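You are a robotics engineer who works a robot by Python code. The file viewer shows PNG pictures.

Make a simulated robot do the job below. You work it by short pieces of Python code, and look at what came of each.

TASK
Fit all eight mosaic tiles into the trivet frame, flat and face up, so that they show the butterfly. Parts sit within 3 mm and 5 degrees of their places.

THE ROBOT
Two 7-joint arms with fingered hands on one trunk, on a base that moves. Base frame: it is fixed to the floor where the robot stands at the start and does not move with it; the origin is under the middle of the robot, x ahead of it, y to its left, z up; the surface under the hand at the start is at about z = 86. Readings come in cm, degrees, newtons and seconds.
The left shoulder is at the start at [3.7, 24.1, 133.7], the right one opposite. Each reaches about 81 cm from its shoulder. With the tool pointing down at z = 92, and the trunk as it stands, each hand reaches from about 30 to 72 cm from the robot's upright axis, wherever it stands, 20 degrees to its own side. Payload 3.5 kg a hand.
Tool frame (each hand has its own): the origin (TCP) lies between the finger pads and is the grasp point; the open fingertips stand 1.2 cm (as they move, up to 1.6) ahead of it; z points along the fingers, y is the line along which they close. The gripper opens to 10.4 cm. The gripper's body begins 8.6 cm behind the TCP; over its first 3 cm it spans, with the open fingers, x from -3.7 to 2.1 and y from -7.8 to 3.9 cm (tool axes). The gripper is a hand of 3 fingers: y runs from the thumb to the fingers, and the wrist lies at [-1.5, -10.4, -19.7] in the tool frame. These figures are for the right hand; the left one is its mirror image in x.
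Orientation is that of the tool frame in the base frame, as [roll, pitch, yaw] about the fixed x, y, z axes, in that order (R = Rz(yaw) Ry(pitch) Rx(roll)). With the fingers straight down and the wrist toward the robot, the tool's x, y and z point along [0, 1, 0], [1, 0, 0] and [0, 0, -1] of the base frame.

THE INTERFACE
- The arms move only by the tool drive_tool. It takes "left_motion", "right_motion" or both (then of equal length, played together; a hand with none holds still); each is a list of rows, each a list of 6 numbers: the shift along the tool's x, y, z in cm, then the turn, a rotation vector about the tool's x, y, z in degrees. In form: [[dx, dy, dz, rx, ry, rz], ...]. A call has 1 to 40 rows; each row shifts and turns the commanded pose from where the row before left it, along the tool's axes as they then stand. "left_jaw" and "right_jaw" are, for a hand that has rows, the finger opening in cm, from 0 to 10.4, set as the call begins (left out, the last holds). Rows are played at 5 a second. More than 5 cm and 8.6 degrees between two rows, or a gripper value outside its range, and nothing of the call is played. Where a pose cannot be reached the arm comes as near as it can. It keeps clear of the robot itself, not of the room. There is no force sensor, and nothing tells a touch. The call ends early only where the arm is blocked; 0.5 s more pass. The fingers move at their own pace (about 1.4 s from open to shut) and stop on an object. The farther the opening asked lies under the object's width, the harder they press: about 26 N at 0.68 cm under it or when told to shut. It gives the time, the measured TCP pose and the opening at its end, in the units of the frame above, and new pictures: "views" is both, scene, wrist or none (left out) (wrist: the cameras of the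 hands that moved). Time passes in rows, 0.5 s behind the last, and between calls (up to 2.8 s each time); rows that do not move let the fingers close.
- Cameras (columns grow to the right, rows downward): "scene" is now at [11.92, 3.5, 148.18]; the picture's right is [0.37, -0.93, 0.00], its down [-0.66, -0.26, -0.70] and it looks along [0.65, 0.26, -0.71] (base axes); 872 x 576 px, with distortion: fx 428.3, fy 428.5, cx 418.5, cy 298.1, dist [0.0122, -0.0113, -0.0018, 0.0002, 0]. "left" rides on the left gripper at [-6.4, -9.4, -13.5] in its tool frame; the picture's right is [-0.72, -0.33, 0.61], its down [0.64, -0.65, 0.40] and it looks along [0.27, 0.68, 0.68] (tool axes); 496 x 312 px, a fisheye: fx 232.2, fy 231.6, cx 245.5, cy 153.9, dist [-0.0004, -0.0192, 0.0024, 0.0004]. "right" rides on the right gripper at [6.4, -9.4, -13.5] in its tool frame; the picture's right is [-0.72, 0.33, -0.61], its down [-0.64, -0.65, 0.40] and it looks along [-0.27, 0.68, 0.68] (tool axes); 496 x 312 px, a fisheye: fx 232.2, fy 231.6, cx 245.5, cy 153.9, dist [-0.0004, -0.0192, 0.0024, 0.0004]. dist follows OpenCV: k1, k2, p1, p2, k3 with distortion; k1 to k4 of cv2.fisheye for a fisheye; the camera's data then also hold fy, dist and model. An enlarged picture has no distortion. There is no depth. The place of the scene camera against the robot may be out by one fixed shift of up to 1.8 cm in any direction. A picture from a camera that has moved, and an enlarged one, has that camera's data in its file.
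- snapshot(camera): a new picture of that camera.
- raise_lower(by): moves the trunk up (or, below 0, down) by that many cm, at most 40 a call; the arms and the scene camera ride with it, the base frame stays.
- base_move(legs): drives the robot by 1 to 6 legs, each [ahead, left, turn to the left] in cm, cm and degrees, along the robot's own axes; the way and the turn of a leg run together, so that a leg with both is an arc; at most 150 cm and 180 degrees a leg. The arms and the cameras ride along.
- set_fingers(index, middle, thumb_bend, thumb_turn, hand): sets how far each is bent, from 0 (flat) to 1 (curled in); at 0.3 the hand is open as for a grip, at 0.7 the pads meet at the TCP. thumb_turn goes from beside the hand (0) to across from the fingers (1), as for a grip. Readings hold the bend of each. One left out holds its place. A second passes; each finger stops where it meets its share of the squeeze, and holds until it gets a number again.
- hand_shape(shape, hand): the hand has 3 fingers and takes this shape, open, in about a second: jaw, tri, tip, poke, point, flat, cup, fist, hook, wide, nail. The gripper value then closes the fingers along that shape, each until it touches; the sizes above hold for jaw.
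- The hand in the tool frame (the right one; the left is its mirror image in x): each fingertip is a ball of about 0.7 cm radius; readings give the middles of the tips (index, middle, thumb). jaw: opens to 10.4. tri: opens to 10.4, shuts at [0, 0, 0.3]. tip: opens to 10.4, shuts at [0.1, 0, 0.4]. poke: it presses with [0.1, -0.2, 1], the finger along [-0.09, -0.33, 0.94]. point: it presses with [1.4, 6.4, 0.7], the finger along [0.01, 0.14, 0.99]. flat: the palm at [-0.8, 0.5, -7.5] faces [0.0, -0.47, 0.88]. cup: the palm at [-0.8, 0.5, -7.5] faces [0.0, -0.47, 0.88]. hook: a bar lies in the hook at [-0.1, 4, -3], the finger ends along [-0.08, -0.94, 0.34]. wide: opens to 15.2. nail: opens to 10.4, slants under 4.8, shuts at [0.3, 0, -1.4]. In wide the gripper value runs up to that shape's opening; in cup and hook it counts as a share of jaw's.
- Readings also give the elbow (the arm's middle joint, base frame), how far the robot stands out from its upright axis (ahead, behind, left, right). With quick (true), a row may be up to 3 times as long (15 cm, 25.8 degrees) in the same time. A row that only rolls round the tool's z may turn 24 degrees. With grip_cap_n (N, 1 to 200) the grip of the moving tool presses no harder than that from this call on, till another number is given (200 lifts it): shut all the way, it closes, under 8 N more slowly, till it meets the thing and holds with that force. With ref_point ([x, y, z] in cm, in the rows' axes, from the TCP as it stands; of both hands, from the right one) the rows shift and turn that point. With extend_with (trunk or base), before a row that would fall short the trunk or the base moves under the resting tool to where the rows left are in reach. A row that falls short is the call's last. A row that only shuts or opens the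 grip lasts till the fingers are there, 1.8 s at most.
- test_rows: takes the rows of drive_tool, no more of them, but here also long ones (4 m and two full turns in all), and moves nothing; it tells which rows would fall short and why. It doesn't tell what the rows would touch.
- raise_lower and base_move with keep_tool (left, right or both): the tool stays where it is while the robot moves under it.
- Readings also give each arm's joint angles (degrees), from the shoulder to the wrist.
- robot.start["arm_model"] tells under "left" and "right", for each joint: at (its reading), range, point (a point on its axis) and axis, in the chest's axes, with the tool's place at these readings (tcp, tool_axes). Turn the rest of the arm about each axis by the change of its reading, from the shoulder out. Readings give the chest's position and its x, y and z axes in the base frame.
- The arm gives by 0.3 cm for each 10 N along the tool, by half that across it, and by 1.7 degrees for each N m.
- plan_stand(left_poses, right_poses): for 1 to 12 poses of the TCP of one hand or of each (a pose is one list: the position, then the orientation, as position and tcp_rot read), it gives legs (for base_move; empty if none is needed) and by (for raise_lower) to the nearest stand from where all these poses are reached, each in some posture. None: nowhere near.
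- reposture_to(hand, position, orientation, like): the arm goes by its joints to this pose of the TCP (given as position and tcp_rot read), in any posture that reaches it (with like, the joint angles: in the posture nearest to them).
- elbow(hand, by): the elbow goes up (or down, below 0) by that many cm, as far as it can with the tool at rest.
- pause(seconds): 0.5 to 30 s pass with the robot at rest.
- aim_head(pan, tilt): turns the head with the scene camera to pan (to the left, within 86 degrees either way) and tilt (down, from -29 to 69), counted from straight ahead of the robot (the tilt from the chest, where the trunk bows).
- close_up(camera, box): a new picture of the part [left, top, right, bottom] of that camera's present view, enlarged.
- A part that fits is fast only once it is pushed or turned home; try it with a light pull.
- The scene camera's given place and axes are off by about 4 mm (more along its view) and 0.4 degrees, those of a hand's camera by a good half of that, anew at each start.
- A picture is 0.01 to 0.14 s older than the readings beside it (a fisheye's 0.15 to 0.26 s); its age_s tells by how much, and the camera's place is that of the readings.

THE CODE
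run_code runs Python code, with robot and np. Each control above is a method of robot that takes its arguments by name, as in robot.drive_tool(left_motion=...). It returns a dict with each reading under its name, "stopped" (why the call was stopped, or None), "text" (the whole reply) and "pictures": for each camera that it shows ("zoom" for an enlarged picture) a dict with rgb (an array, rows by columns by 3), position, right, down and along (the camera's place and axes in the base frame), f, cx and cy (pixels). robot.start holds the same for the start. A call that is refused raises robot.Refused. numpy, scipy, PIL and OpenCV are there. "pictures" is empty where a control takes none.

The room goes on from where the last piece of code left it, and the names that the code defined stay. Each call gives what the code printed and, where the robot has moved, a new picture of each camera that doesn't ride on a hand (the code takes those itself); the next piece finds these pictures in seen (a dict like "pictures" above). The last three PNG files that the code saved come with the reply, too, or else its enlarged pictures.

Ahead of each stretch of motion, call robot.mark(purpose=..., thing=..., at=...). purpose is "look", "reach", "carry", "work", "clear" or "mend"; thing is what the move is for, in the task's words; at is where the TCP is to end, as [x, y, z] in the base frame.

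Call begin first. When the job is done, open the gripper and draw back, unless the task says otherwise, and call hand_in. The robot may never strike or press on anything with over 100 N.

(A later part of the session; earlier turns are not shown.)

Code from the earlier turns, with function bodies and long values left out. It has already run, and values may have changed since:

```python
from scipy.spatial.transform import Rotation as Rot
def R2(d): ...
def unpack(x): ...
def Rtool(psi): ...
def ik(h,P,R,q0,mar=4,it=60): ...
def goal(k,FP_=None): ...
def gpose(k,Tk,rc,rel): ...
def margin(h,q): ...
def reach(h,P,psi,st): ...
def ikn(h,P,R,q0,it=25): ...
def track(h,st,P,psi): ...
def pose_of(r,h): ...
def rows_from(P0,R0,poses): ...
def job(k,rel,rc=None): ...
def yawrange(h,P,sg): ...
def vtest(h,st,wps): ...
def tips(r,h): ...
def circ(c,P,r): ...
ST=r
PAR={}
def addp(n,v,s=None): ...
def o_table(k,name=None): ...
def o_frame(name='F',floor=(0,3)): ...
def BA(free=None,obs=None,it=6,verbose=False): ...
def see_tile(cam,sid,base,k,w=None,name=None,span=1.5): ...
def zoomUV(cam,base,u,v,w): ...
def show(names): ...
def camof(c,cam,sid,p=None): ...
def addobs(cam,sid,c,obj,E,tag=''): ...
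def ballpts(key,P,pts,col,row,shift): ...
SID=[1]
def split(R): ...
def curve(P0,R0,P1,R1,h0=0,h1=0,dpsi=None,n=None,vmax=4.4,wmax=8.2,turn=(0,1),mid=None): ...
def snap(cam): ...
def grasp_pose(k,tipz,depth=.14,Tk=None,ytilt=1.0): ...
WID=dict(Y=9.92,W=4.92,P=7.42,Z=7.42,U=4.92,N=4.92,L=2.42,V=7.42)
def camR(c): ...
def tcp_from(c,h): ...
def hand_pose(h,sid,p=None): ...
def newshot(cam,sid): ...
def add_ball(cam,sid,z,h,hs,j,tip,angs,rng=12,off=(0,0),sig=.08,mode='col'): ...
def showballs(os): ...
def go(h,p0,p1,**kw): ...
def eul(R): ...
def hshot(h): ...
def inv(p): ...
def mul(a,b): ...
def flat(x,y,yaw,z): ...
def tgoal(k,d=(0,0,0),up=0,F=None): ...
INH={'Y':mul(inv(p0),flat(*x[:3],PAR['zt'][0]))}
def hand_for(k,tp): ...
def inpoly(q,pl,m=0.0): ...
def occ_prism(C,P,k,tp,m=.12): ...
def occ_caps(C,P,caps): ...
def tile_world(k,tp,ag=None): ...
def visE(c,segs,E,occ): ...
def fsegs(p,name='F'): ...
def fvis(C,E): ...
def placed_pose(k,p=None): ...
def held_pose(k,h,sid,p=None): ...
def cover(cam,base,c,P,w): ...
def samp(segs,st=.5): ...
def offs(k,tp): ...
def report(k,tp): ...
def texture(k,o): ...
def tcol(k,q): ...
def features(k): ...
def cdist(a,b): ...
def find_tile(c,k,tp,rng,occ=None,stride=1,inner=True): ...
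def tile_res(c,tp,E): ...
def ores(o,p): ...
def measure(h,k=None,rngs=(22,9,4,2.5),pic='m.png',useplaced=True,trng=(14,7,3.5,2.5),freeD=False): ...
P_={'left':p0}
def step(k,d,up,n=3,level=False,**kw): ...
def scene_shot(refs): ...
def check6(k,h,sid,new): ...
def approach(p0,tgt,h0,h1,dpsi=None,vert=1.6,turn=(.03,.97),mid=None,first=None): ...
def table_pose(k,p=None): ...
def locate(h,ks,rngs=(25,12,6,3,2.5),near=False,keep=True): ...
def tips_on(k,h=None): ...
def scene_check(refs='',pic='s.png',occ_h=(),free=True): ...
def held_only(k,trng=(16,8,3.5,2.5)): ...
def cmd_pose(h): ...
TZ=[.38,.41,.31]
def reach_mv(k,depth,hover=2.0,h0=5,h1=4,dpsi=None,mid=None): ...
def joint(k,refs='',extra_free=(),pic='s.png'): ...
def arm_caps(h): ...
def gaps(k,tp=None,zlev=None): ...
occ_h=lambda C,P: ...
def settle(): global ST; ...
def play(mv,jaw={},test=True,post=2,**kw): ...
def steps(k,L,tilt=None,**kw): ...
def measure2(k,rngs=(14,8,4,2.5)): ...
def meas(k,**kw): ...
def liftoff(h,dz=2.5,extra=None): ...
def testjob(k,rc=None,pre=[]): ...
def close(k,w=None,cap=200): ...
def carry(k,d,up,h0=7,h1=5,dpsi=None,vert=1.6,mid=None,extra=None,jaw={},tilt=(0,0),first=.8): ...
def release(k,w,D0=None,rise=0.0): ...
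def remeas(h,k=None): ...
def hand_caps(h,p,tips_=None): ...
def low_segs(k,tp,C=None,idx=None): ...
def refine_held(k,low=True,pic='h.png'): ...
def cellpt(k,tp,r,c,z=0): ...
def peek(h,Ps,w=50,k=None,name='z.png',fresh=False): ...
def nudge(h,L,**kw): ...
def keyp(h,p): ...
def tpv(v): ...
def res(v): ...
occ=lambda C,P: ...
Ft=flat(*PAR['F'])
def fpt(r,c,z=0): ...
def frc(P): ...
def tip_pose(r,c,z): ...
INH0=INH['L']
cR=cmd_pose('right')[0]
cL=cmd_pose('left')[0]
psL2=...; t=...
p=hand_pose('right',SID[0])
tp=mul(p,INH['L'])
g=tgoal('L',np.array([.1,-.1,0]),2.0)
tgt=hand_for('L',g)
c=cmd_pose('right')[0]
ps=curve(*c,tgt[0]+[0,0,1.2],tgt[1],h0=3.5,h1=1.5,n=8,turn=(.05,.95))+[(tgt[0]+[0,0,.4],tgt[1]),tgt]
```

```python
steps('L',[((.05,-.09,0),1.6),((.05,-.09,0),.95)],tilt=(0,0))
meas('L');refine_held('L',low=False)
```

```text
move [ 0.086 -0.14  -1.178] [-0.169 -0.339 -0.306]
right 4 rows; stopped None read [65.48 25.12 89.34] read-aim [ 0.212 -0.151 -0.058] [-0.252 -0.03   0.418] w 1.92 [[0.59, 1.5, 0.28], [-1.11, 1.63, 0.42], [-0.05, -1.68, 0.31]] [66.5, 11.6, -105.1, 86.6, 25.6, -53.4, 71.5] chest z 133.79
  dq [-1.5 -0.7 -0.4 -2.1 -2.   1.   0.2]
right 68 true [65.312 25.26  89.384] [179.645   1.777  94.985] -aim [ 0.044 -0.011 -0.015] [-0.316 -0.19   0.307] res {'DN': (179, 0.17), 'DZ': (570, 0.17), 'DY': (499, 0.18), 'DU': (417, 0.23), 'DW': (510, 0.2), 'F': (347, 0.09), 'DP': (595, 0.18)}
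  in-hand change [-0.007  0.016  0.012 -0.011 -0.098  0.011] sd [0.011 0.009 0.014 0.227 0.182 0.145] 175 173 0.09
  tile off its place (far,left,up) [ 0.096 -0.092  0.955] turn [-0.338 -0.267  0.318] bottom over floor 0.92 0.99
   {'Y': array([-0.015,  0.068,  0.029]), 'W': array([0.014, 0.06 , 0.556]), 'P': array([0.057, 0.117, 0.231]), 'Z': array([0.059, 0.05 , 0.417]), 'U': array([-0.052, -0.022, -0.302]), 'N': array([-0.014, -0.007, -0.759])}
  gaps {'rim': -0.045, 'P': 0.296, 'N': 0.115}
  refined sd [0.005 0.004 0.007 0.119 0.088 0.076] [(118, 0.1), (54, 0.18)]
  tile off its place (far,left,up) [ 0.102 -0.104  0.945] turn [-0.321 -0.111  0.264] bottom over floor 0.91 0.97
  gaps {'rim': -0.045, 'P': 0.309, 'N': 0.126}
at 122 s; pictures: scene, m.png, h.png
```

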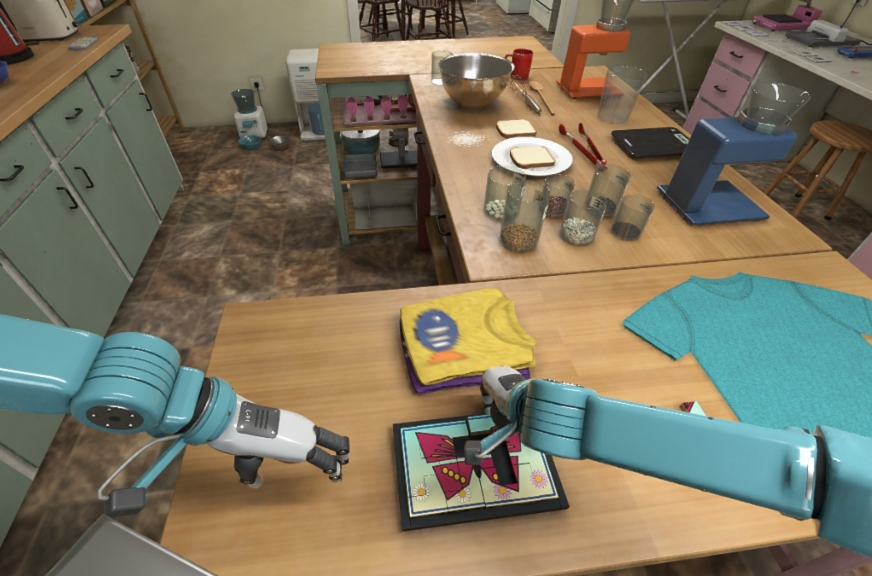

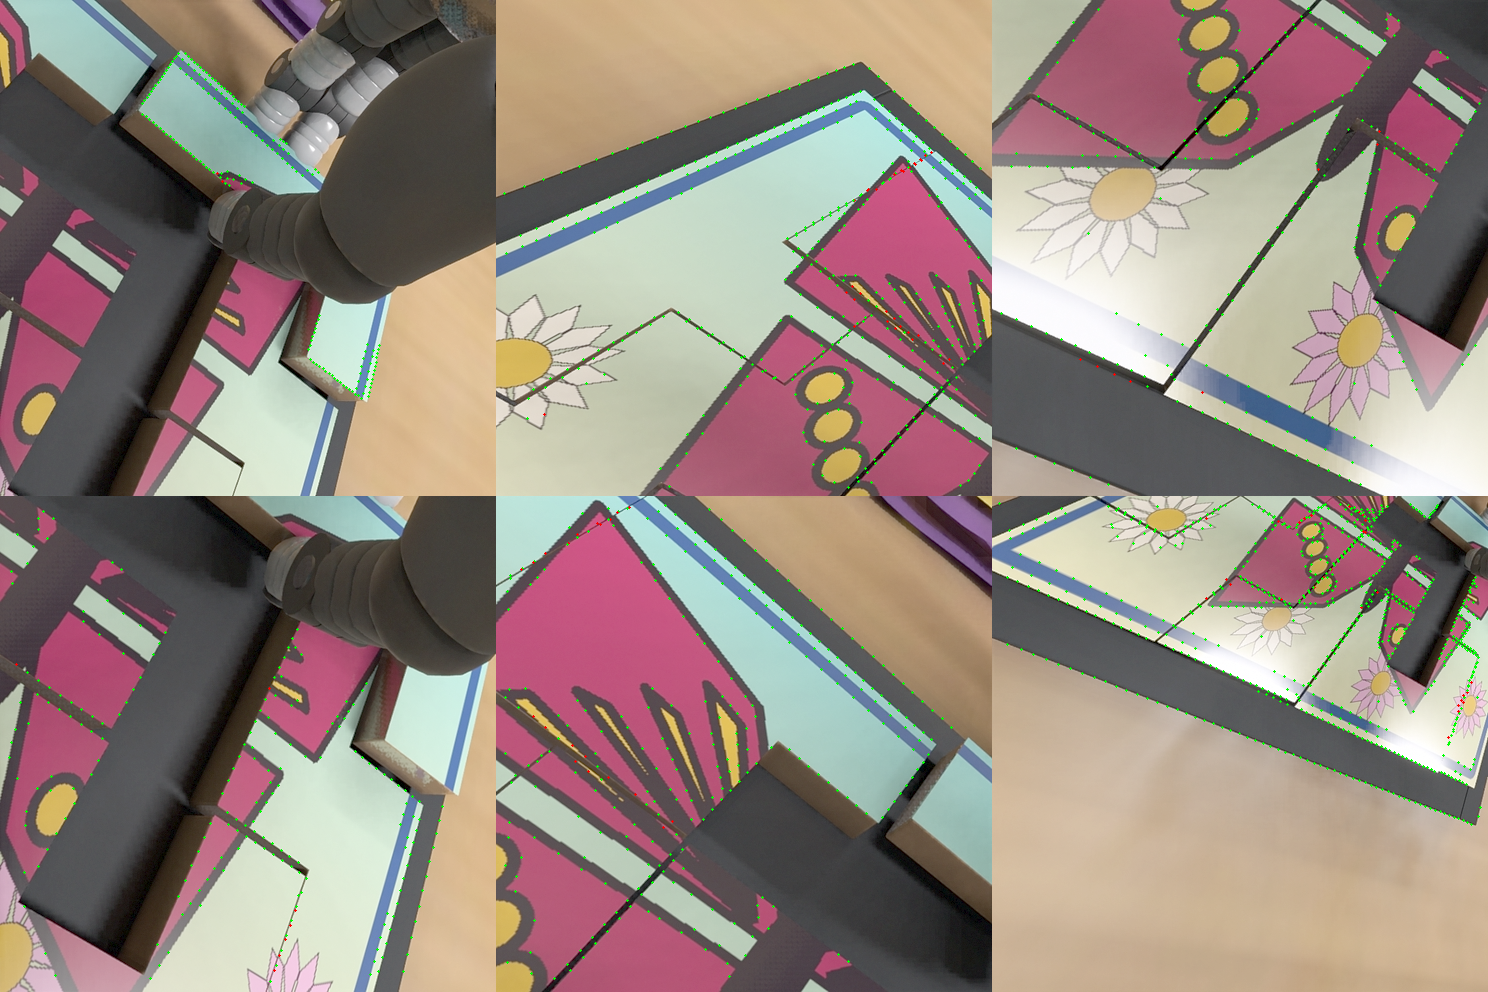

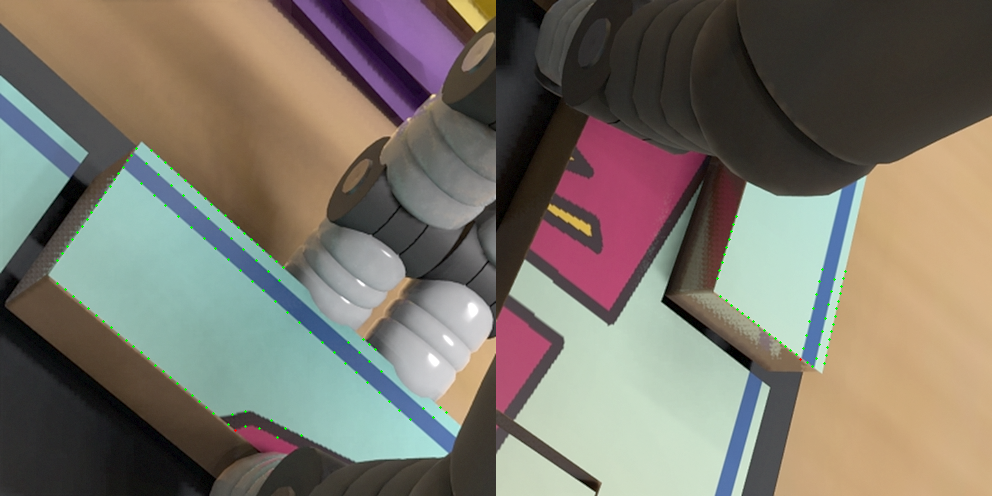

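```python
steps('L',[((-.01,.01,0),.8),((-.01,.01,0),.5)],tilt=(0,0))
meas('L');refine_held('L',low=False)
```

```text
move [-0.11   0.103 -0.436] [ 0.313  0.133 -0.264]
right 4 rows; stopped None read [65.33 25.26 88.88] read-aim [ 0.129 -0.103 -0.068] [ 0.249  0.069 -0.125] w 1.92 [[0.59, 1.5, 0.28], [-1.11, 1.63, 0.42], [-0.05, -1.68, 0.31]] [65.8, 11.6, -104.8, 86.3, 24.8, -53.1, 72.2] chest z 133.79
  dq [-0.7  0.   0.3 -0.3 -0.8  0.3  0.7]
right 69 true [65.225 25.38  89.02 ] [179.554   1.218  94.476] -aim [0.024 0.016 0.073] [ 0.251 -0.178 -0.243] res {'DN': (228, 0.23), 'DZ': (564, 0.18), 'DY': (542, 0.18), 'DU': (401, 0.22), 'DW': (494, 0.21), 'F': (426, 0.1), 'DP': (663, 0.19)}
  in-hand change [-0.011  0.013  0.012  0.042 -0.275  0.156] sd [0.011 0.009 0.014 0.228 0.184 0.146] 173 171 0.09
  tile off its place (far,left,up) [-0.002  0.041  0.576] turn [ 0.279 -0.47  -0.088] bottom over floor 0.53 0.62
   {'Y': array([-0.014,  0.068,  0.019]), 'W': array([0.016, 0.059, 0.561]), 'P': array([0.059, 0.115, 0.244]), 'Z': array([0.061, 0.047, 0.418]), 'U': array([-0.051, -0.027, -0.306]), 'N': array([-0.015,  0.015, -0.258])}
  gaps {'rim': 0.064, 'P': 0.147, 'N': 0.027}
  refined sd [0.006 0.004 0.007 0.118 0.088 0.075] [(118, 0.1), (55, 0.16)]
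  tile off its place (far,left,up) [0.004 0.025 0.562] turn [ 0.317 -0.316 -0.126] bottom over floor 0.52 0.6
  gaps {'rim': 0.057, 'P': 0.162, 'N': 0.041}
at 123 s; pictures: scene, m.png, h.png
```

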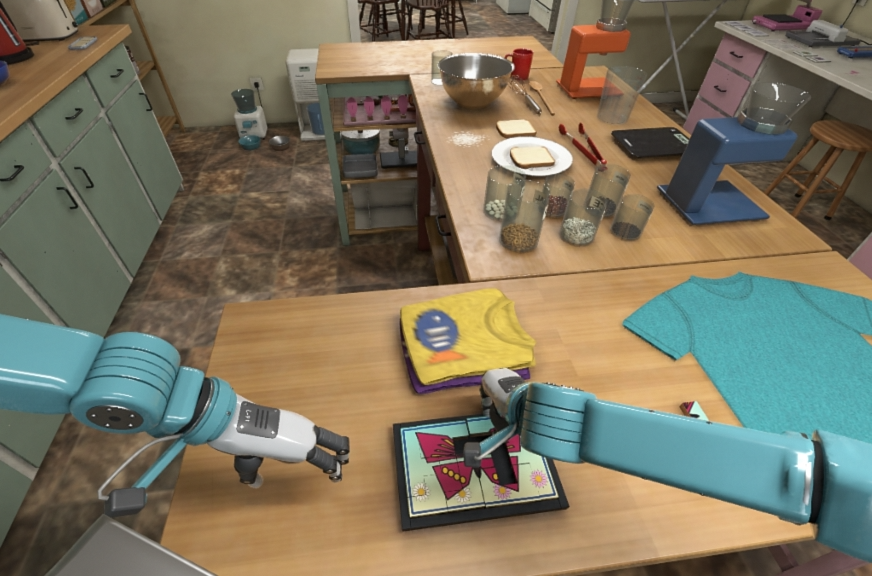

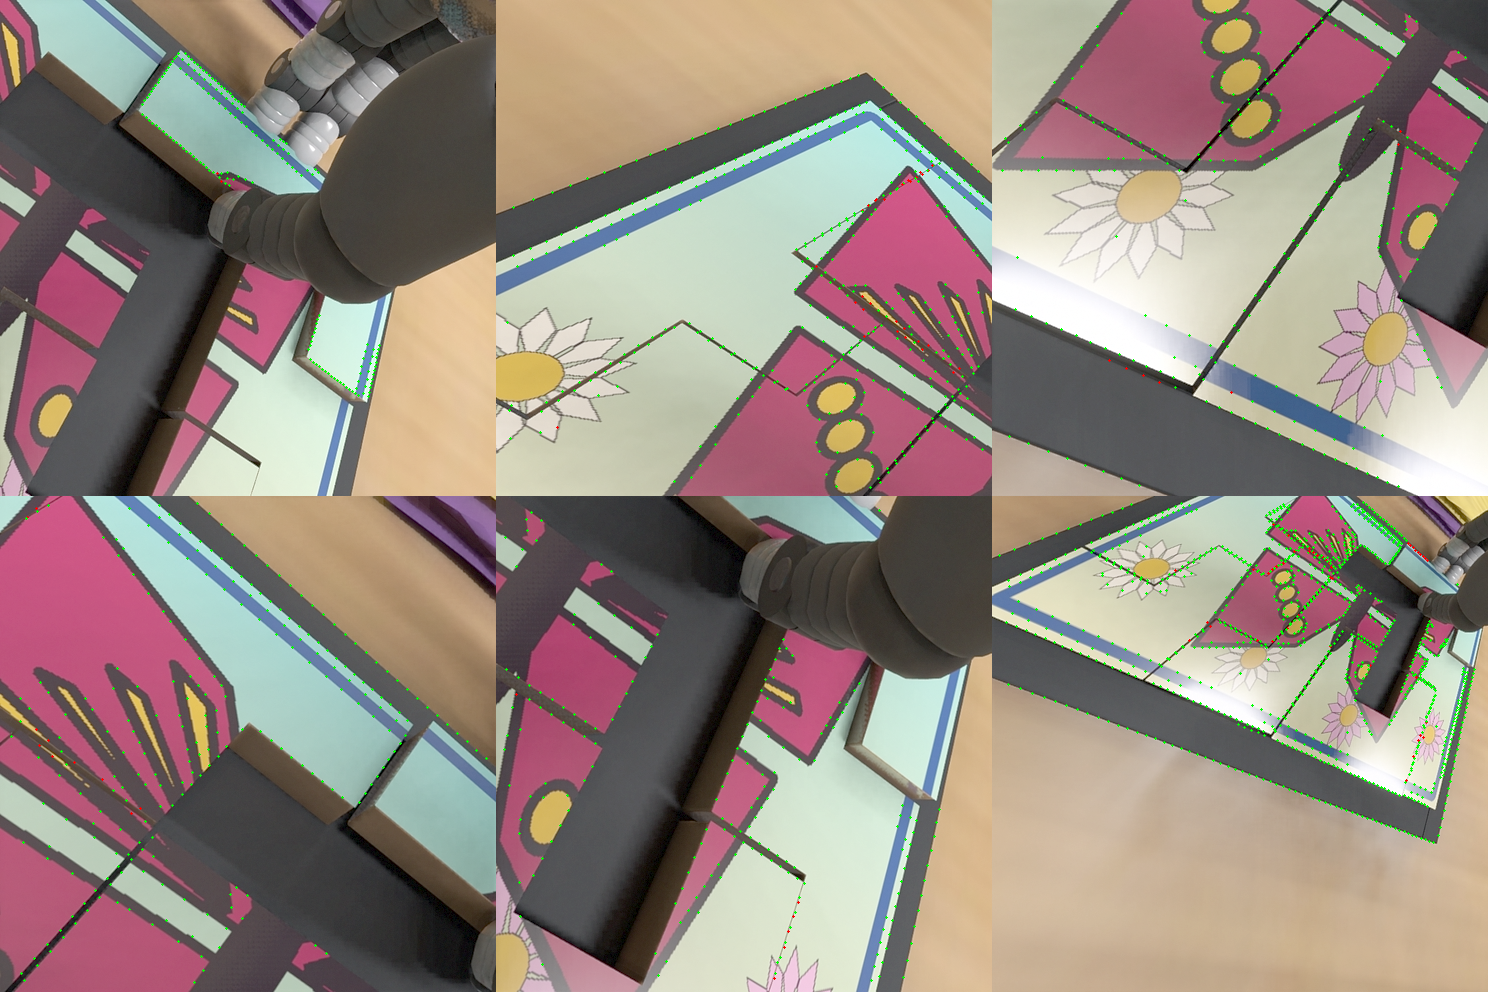

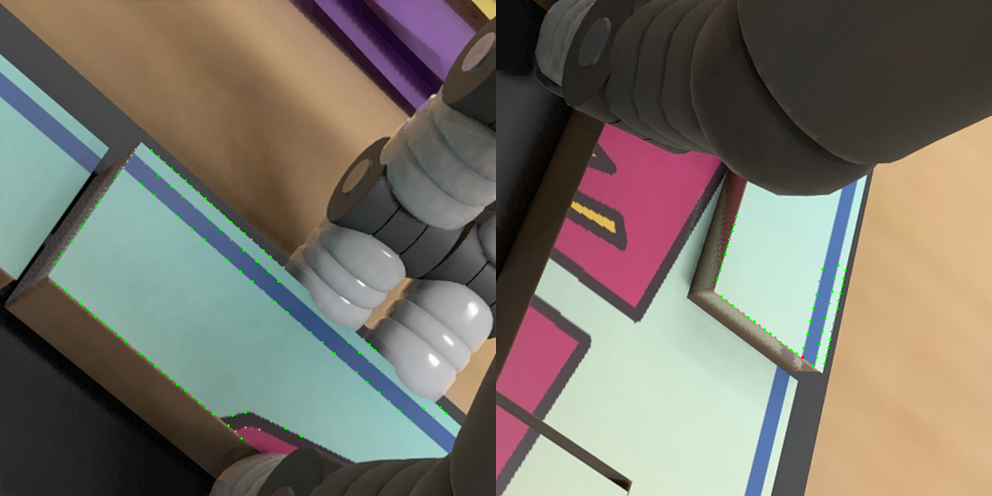

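```python
release('L',3.1,rise=.05)
p=P_['right'];print(frc(p[0]+np.array(ST['right_fingertips'])@p[1].T));gaps('L',placed_pose('L'))
```

```text
right 3 rows; stopped None read [65.32 25.26 88.86] read-aim [ 0.095 -0.12  -0.21 ] [-0.001  0.247  0.119] w 3.17 [[0.62, 2.4, 0.39], [-1.16, 2.21, 0.39], [-0.08, -2.31, 0.31]] [65.8, 11.6, -104.9, 86.3, 24.8, -53.2, 72.2] chest z 133.78
right 70 true [65.207 25.399 89.017] [179.533   1.298  94.482] -aim [-0.018  0.019 -0.053] [-0.078 -0.027  0.007] res {'DL': (269, 0.17), 'DN': (198, 0.17), 'DZ': (579, 0.15), 'DY': (465, 0.17), 'DU': (393, 0.23), 'DW': (474, 0.2), 'F': (389, 0.07), 'DP': (492, 0.18)}
{'Y': array([-0.017,  0.069,  0.032]), 'W': array([0.016, 0.064, 0.6  ]), 'P': array([0.053, 0.119, 0.263]), 'Z': array([0.06 , 0.054, 0.427]), 'U': array([-0.051, -0.02 , -0.302]), 'N': array([-0.03 ,  0.029,  0.122]), 'L': array([-0.063,  0.114,  0.434])}
  free fit L 269 0.11
  tile off its place (far,left,up) [-0.068  0.115  0.006] turn [0.328 0.059 0.638] bottom over floor -0.02 0.04
[[-0.46, 5.32, 0.4], [-0.39, 6.04, 0.44], [1.43, 5.62, 0.46]]
  gaps {'rim': 0.112, 'P': 0.082, 'N': 0.012}
at 124 s; pictures: scene, m.png
```

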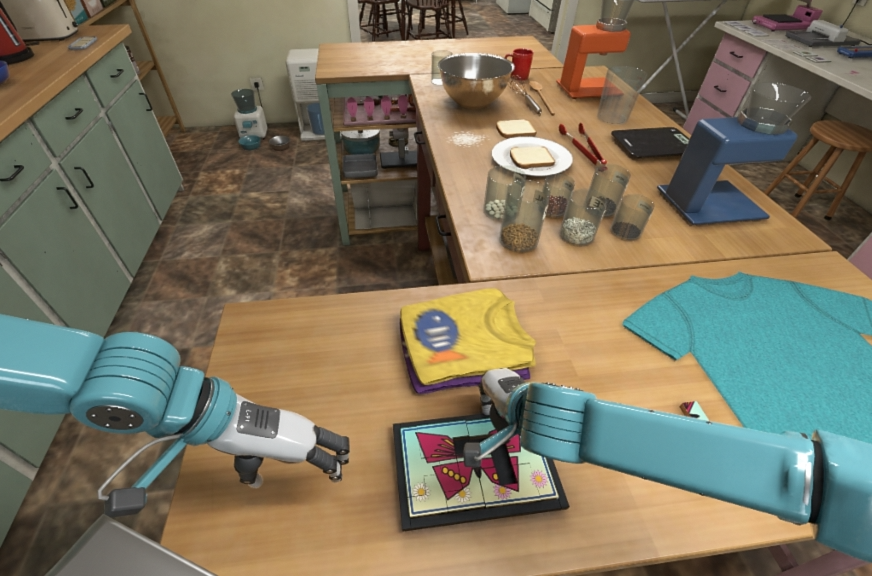

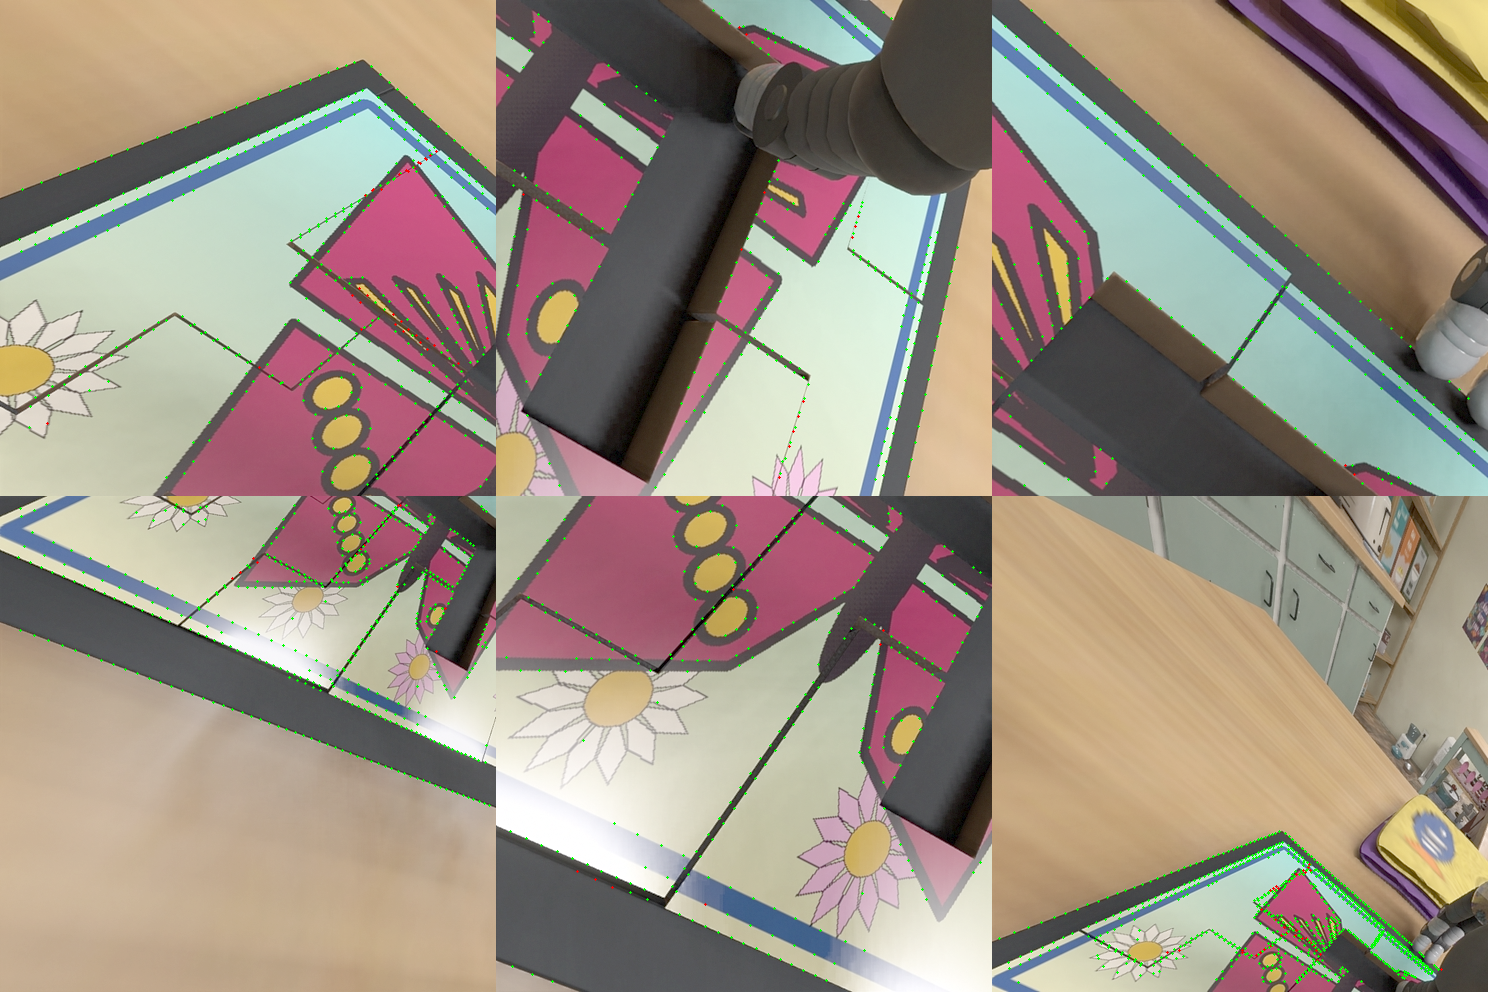

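```python
robot.mark(purpose='work',thing='mosaic tiles L and N',at=(P_['right'][0]+[.7,-.25,0]).round(1).tolist())
nudge('right',[(.35,0,.03,0),(.6,-.08,.0,0),(.68,-.27,0,0)])
PAR['DL'][:]=[.06,.03,0];PAR['DN'][:]=[0,-.01,-.4]
remeas('right','L');p=P_['right'];print(frc(p[0]+np.array(ST['right_fingertips'])@p[1].T))
def window(k='V'):
    """room for tile k: best least gap over offsets, and the extents"""
    import io,contextlib
    with contextlib.redirect_stdout(io.StringIO()):q,al=gaps(k,tgoal(k,up=0))
    c=(tgoal(k,up=0)[0]-flat(*PAR['F'])[0])@flat(*PAR['F'])[1];c=c[:2]
    f=lambda v:min(al((q-c)@R2(v[2]).T+c+v[:2]).values())
    from scipy.optimize import minimize
    best=max((minimize(lambda v:-f(v),[a,b,0],method='Nelder-Mead',options=dict(initial_simplex=np.array([a,b,0])+np.array([[0,0,0],[.04,0,0],[0,.04,0],[0,0,.4]]),xatol=.002,fatol=.0005,maxfev=150)) for a,b in((.06,0),(.03,.03))),key=lambda s:-s.fun);v=best.x
    ex=[]
    for i,st in enumerate((.005,.005,.05)):
        e=[]
        for sg in(-1,1):
            w=v.copy()
            while f(w)>0:w[i]+=sg*st
            e.append(round(w[i],3))
        ex.append(e)
    print('best',v,'gap',round(-best.fun,3),'far',ex[0],'left',ex[1],'yaw',ex[2]);return v
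vV=window()
```

```text
right 5 rows; stopped None read [66.09 25.06 88.93] read-aim [ 0.186 -0.116 -0.087] [0.077 0.273 0.112] w 3.23 [[0.63, 2.19, 0.36], [-1.16, 2.21, 0.39], [0.02, -2.38, 0.27]] [66.0, 11.1, -104.6, 84.5, 25.9, -52.1, 71.1] chest z 133.78
right 71 true [65.876 25.166 89.006] [179.579   1.292  94.474] -aim [-0.028 -0.01  -0.011] [ 0.002  0.046 -0.009] res {'DL': (337, 0.12), 'DN': (218, 0.19), 'DZ': (418, 0.19), 'DY': (462, 0.23), 'DU': (266, 0.2), 'DW': (376, 0.19), 'F': (365, 0.1), 'DP': (566, 0.18)}
{'Y': array([-0.018,  0.07 ,  0.039]), 'W': array([0.013, 0.063, 0.564]), 'P': array([0.05 , 0.12 , 0.265]), 'Z': array([0.057, 0.053, 0.416]), 'U': array([-0.054, -0.02 , -0.314]), 'N': array([-0.024,  0.007, -0.412]), 'L': array([0.081, 0.044, 0.009])}
  free fit L 337 0.09
  tile off its place (far,left,up) [0.073 0.049 0.011] turn [0.301 0.118 0.181] bottom over floor -0.01 0.04
[[-0.63, 5.43, 0.42], [-0.65, 6.15, 0.43], [1.19, 5.69, 0.49]]
best [0.074 0.01  0.545] gap 0.061 far [np.float64(0.009), np.float64(0.139)] left [np.float64(-0.055), np.float64(0.075)] yaw [np.float64(-0.605), np.float64(1.295)]
at 126 s; pictures: scene, m.png
```

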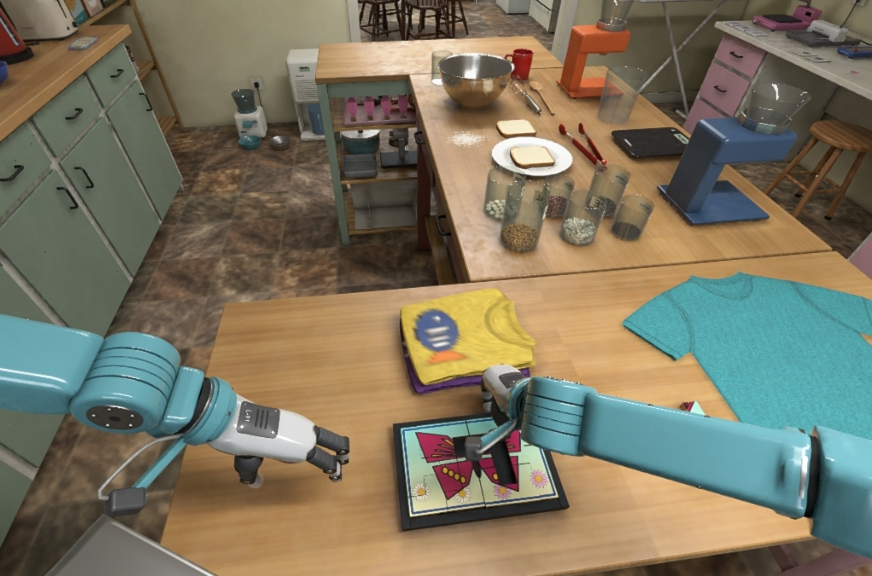

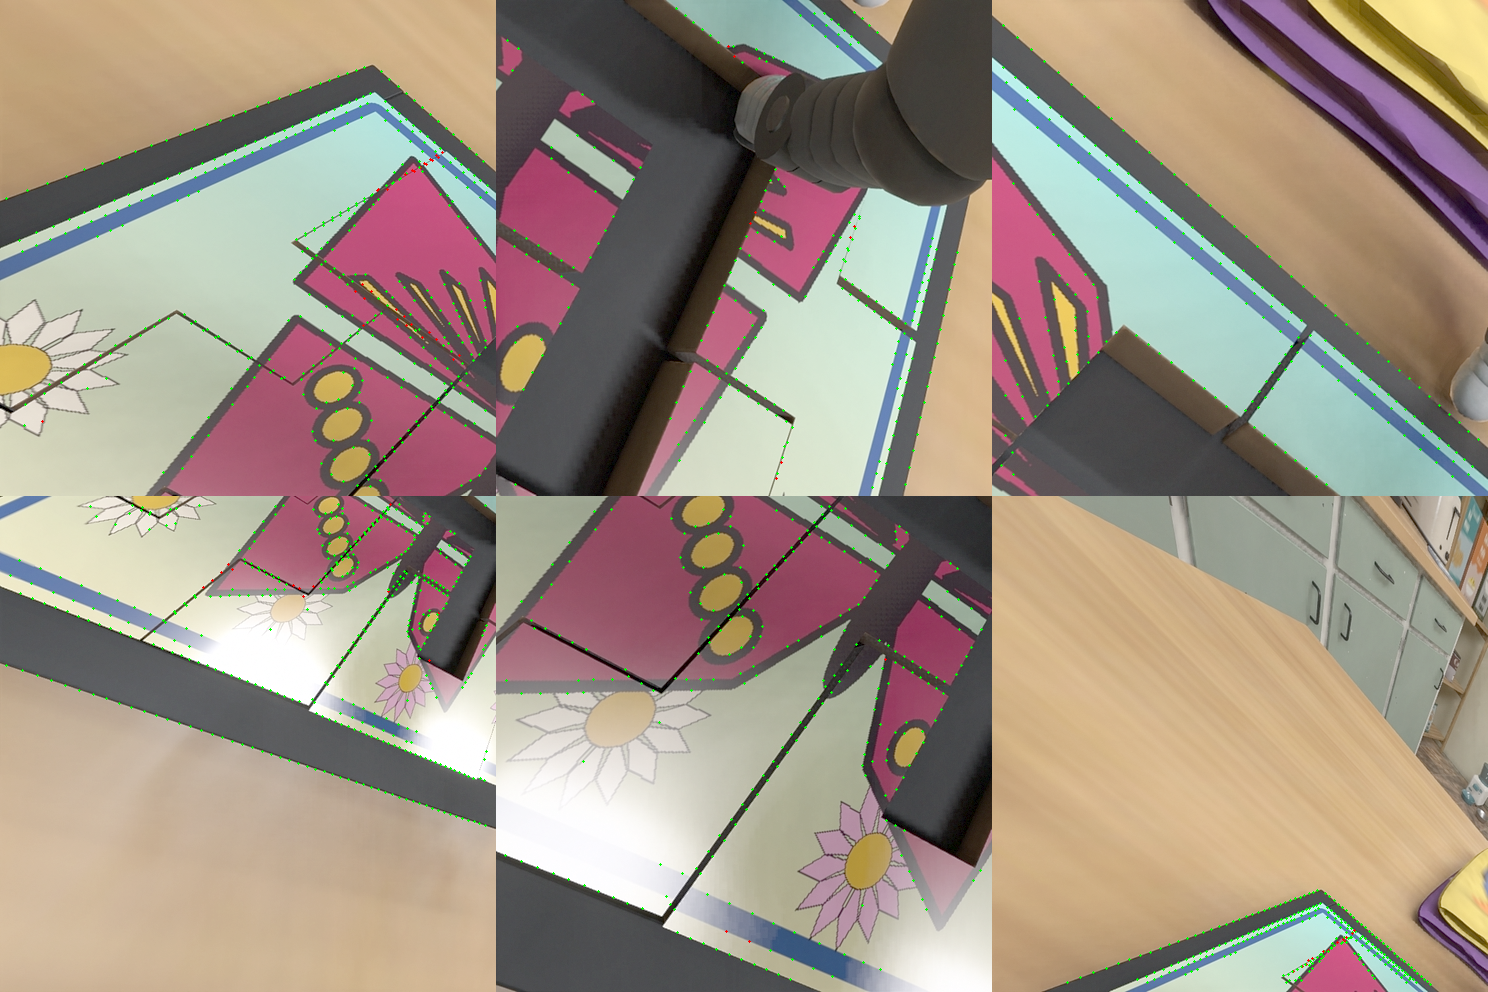

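```python
GV=grasp_pose('V',TZ,-.05);c=cmd_pose('right')[0];a0=(c[0]+Ft[1]@np.array([-.3,.3,.7]),c[1]);a1=(a0[0]+[0,0,1.],c[1])
ps=[a0]+approach(a0,(GV[0]+[0,0,2.2],GV[1]),5,3,dpsi=-91,turn=(.1,.97));print(len(ps),[p[0].round(1).tolist() for p in ps])
robot.mark(purpose='reach',thing='mosaic tile V',at=GV[0].round(1).tolist())
r=play({'right':(c,ps)},jaw={'right':8.4})
locate('right','V');tips_on('V')
_=scene_check('');vV=window()
```

```text
17 [[65.7, 25.3, 89.6], [65.5, 24.3, 91.1], [65.2, 21.8, 92.1], [64.9, 19.2, 92.7], [64.6, 16.5, 93.1], [64.3, 13.9, 93.3], [64.0, 11.3, 93.4], [63.7, 8.7, 93.5], [63.4, 6.2, 93.5], [63.1, 3.7, 93.4], [62.8, 1.3, 93.2], [62.6, -0.9, 92.9], [62.3, -2.9, 92.4], [62.2, -4.1, 91.9], [62.2, -4.4, 91.3], [62.2, -4.4, 90.3], [62.2, -4.4, 89.7]]
right 19 rows; stopped None read [62.2  -4.35 89.72] read-aim [ 0.049  0.09  -0.028] [-0.087  0.072 -0.119] w 8.25 [[0.57, 4.82, 0.36], [-1.13, 4.81, 0.46], [-0.05, -4.95, 0.24]] [62.2, 22.6, -86.8, 67.7, 32.0, -87.8, 115.9] chest z 133.88
right 72 true [62.206 -4.128 89.911] [179.196   1.385   2.946] sd [0.034 0.041 0.012 0.111 0.095 0.045] -aim [0.056 0.312 0.163] [-0.306  0.345 -0.368] [('V', 449, 442, 0.13)]
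  tips (row, col, over the top): [[0.69, 5.06, 2.46], [0.7, 5.74, 2.4], [4.6, 5.28, 2.46]]
frame [59.955 28.993  3.925 87.602] was [59.955 28.993  3.925 87.602]
  Y [-0.025  0.099  0.022] was [-0.018  0.07   0.039] 0.15
  W [0.002 0.09  0.544] was [0.013 0.063 0.564] 0.13
  P [0.049 0.144 0.18 ] was [0.05  0.12  0.265] 0.12
  Z [0.044 0.077 0.375] was [0.057 0.053 0.416] 0.1
  U [-0.07   0.002 -0.313] was [-0.054 -0.02  -0.314] 0.19
  N [-0.04   0.026 -0.46 ] was [-0.024  0.007 -0.412] 0.16
  L [ 0.07   0.062 -0.025] was [0.081 0.044 0.009] 0.13
best [0.057 0.027 0.468] gap 0.062 far [np.float64(-0.008), np.float64(0.132)] left [np.float64(-0.038), np.float64(0.092)] yaw [np.float64(-0.682), np.float64(1.268)]
at 130 s; pictures: scene, l.png, s.png
```

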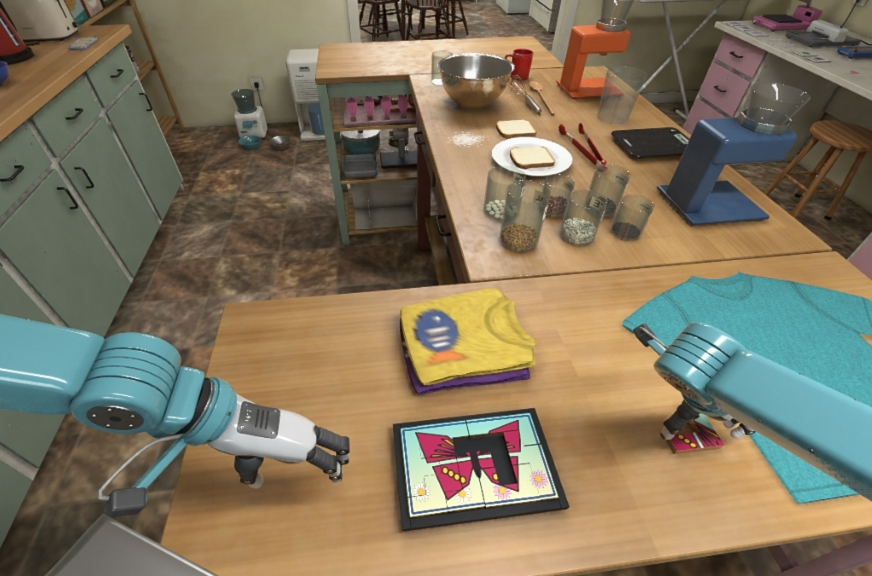

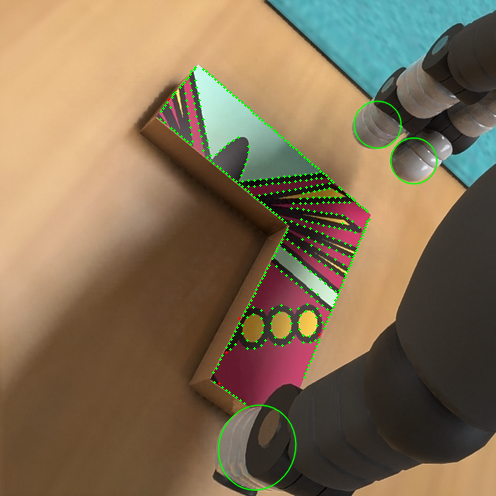

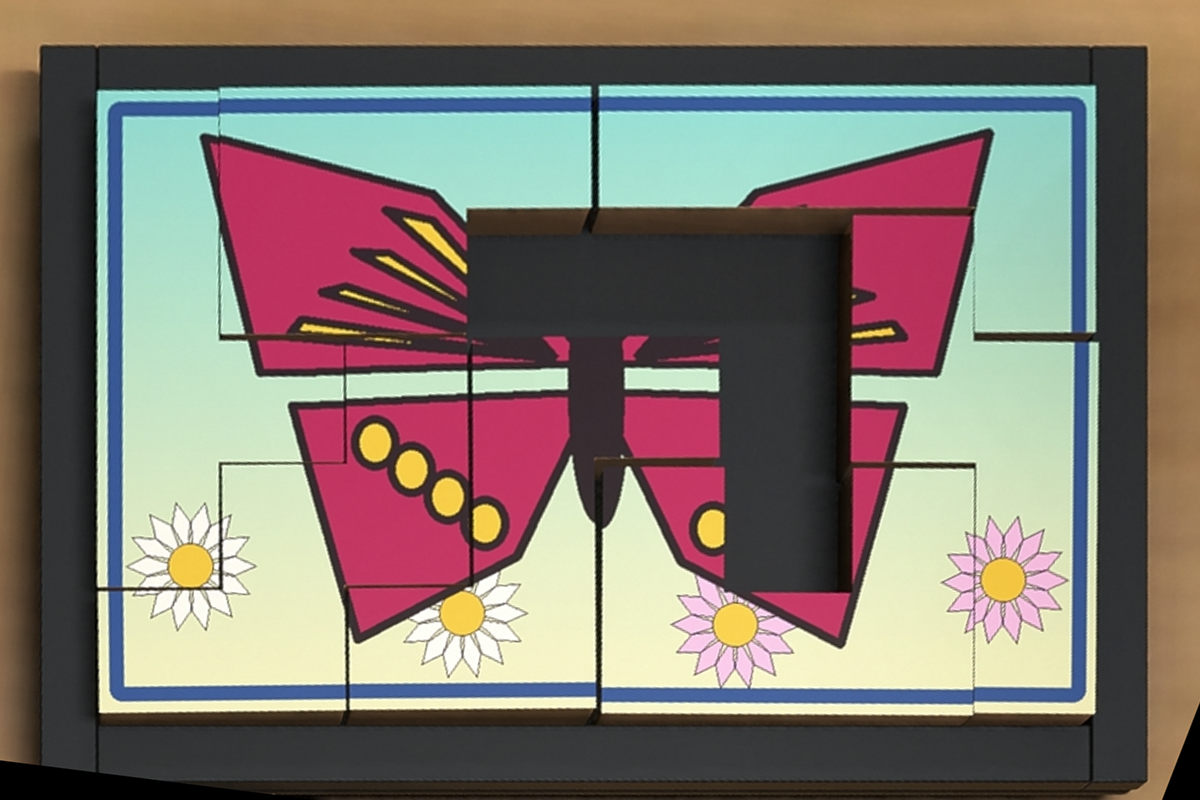

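```python
GV=grasp_pose('V',TZ,-.03)
r=play({'right':(P_['right'],curve(*P_['right'],*GV,h0=0,h1=1.2,n=4))})
locate('right','V',rngs=(14,6,3,2.5),near=True);tips_on('V')
```

```text
right 6 rows; stopped None read [62.08 -4.71 87.33] read-aim [-0.071 -0.27  -0.198] [ 0.442 -0.398  0.174] w 8.25 [[0.57, 4.82, 0.36], [-1.13, 4.81, 0.46], [-0.05, -4.95, 0.24]] [60.9, 21.4, -88.6, 63.1, 31.9, -82.8, 116.3] chest z 133.94
right 73 true [62.105 -4.594 87.554] [179.593   0.92    3.311] sd [0.027 0.036 0.012 0.107 0.085 0.04 ] -aim [-0.046 -0.154  0.026] [ 0.116 -0.097 -0.011] [('V', 436, 422, 0.13)]
  tips (row, col, over the top): [[0.51, 5.09, 0.07], [0.52, 5.77, -0.0], [4.42, 5.34, 0.13]]
at 131 s; pictures: scene, l.png
```

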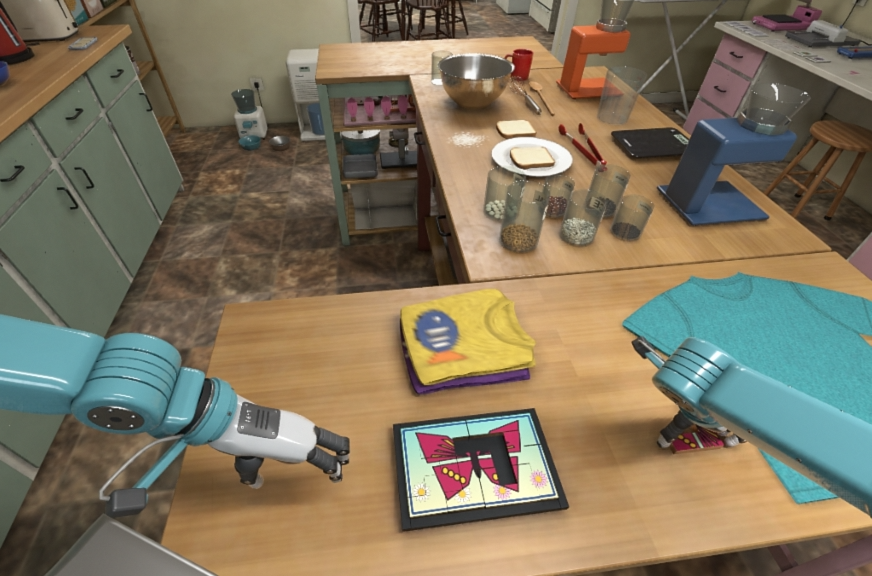

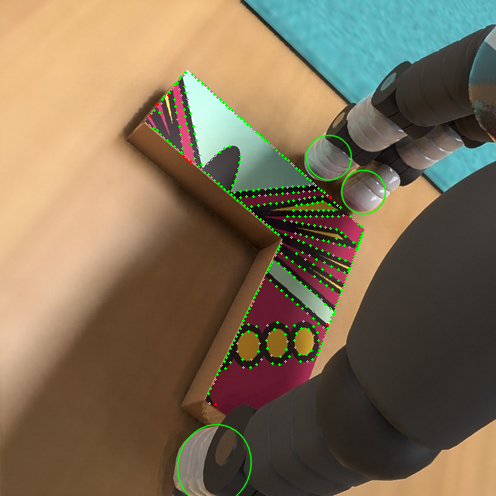

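```python
close('V',w=WID['V']-.95);INH0=INH['V']
```

```text
right 3 rows; stopped None read [62.18 -4.67 87.27] read-aim [ 0.075 -0.076 -0.284] [ 0.326 -0.301  0.185] w 6.91 [[0.65, 4.16, 0.47], [-1.11, 4.16, 0.36], [-0.02, -4.34, 0.26]] [60.8, 21.3, -88.6, 62.9, 31.9, -82.7, 116.3] chest z 133.94
  in-hand change [ 0.153  0.016  0.058 -0.009  0.049  0.049] sd [0.008 0.005 0.011 0.083 0.115 0.063] 405 399 0.13
  tips on tile [[0.84, 5.07, -0.1], [0.84, 5.77, 0.04], [4.24, 5.33, 0.05]]
at 133 s; pictures: scene, h.png
```

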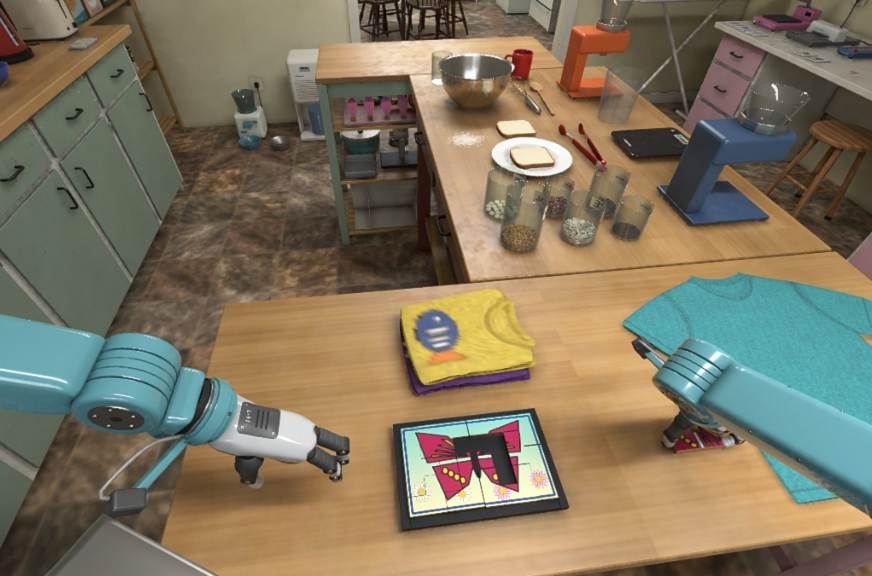

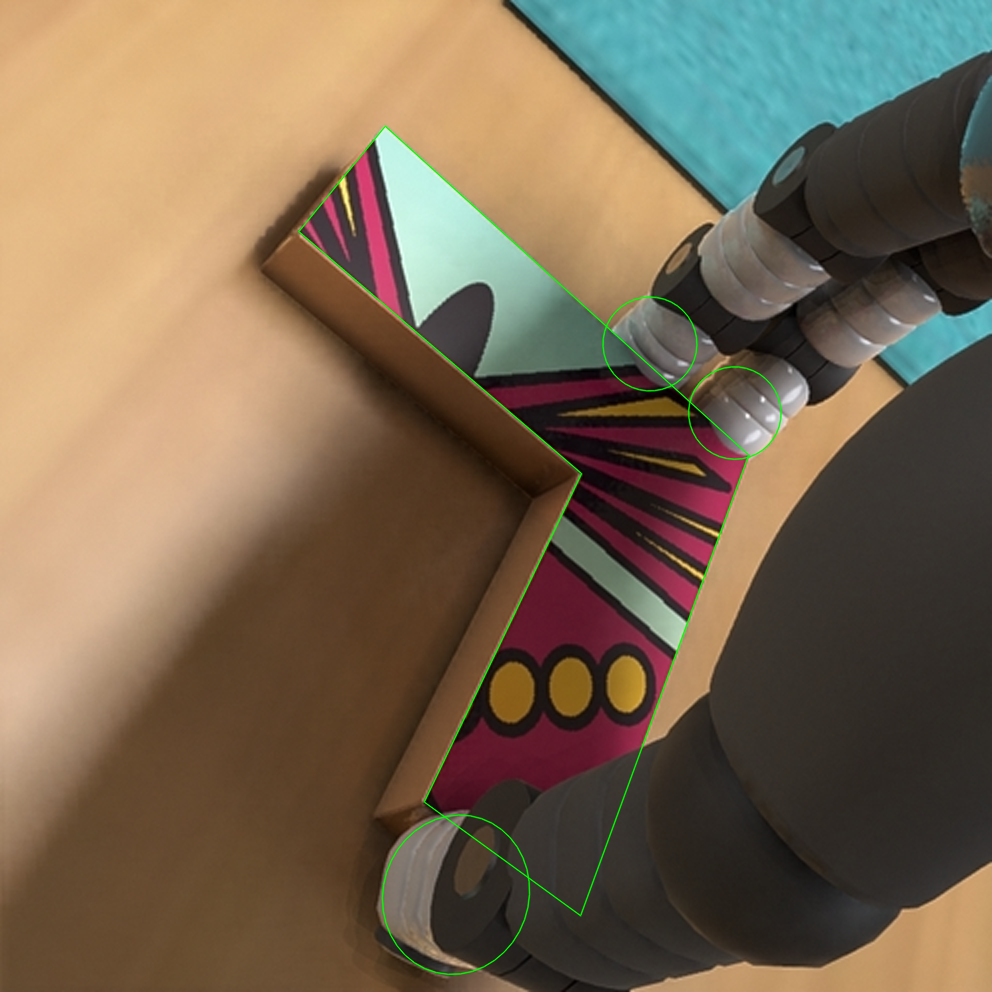

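```python
cR=cmd_pose('right')[0]
robot.mark(purpose='carry',thing='mosaic tile V',at=hand_for('V',tgoal('V',up=.9))[0].round(1).tolist())
r=play({'right':(cR,[(cR[0]+[0,0,z],cR[1]) for z in(.6,1.3,1.7)])})
held_only('V');print('since closing',np.degrees(Rot.from_matrix(INH0[1].T@INH['V'][1]).as_rotvec()))
```

```text
right 5 rows; stopped None read [62.09 -4.8  89.12] read-aim [-0.03  -0.091  0.027] [ 0.133 -0.047 -0.217] w 6.91 [[0.65, 4.16, 0.47], [-1.11, 4.16, 0.36], [-0.02, -4.34, 0.26]] [62.1, 23.1, -87.7, 66.9, 32.4, -85.6, 116.0] chest z 133.94
  in-hand change [-0.003 -0.016 -0.008 -0.3    0.05  -0.225] sd [0.008 0.005 0.01  0.083 0.113 0.062] 406 399 0.14
  tips on tile [[0.83, 5.06, -0.09], [0.83, 5.76, 0.04], [4.23, 5.34, 0.05]]
since closing [-0.3    0.05  -0.225]
at 134 s; pictures: scene, h.png
```

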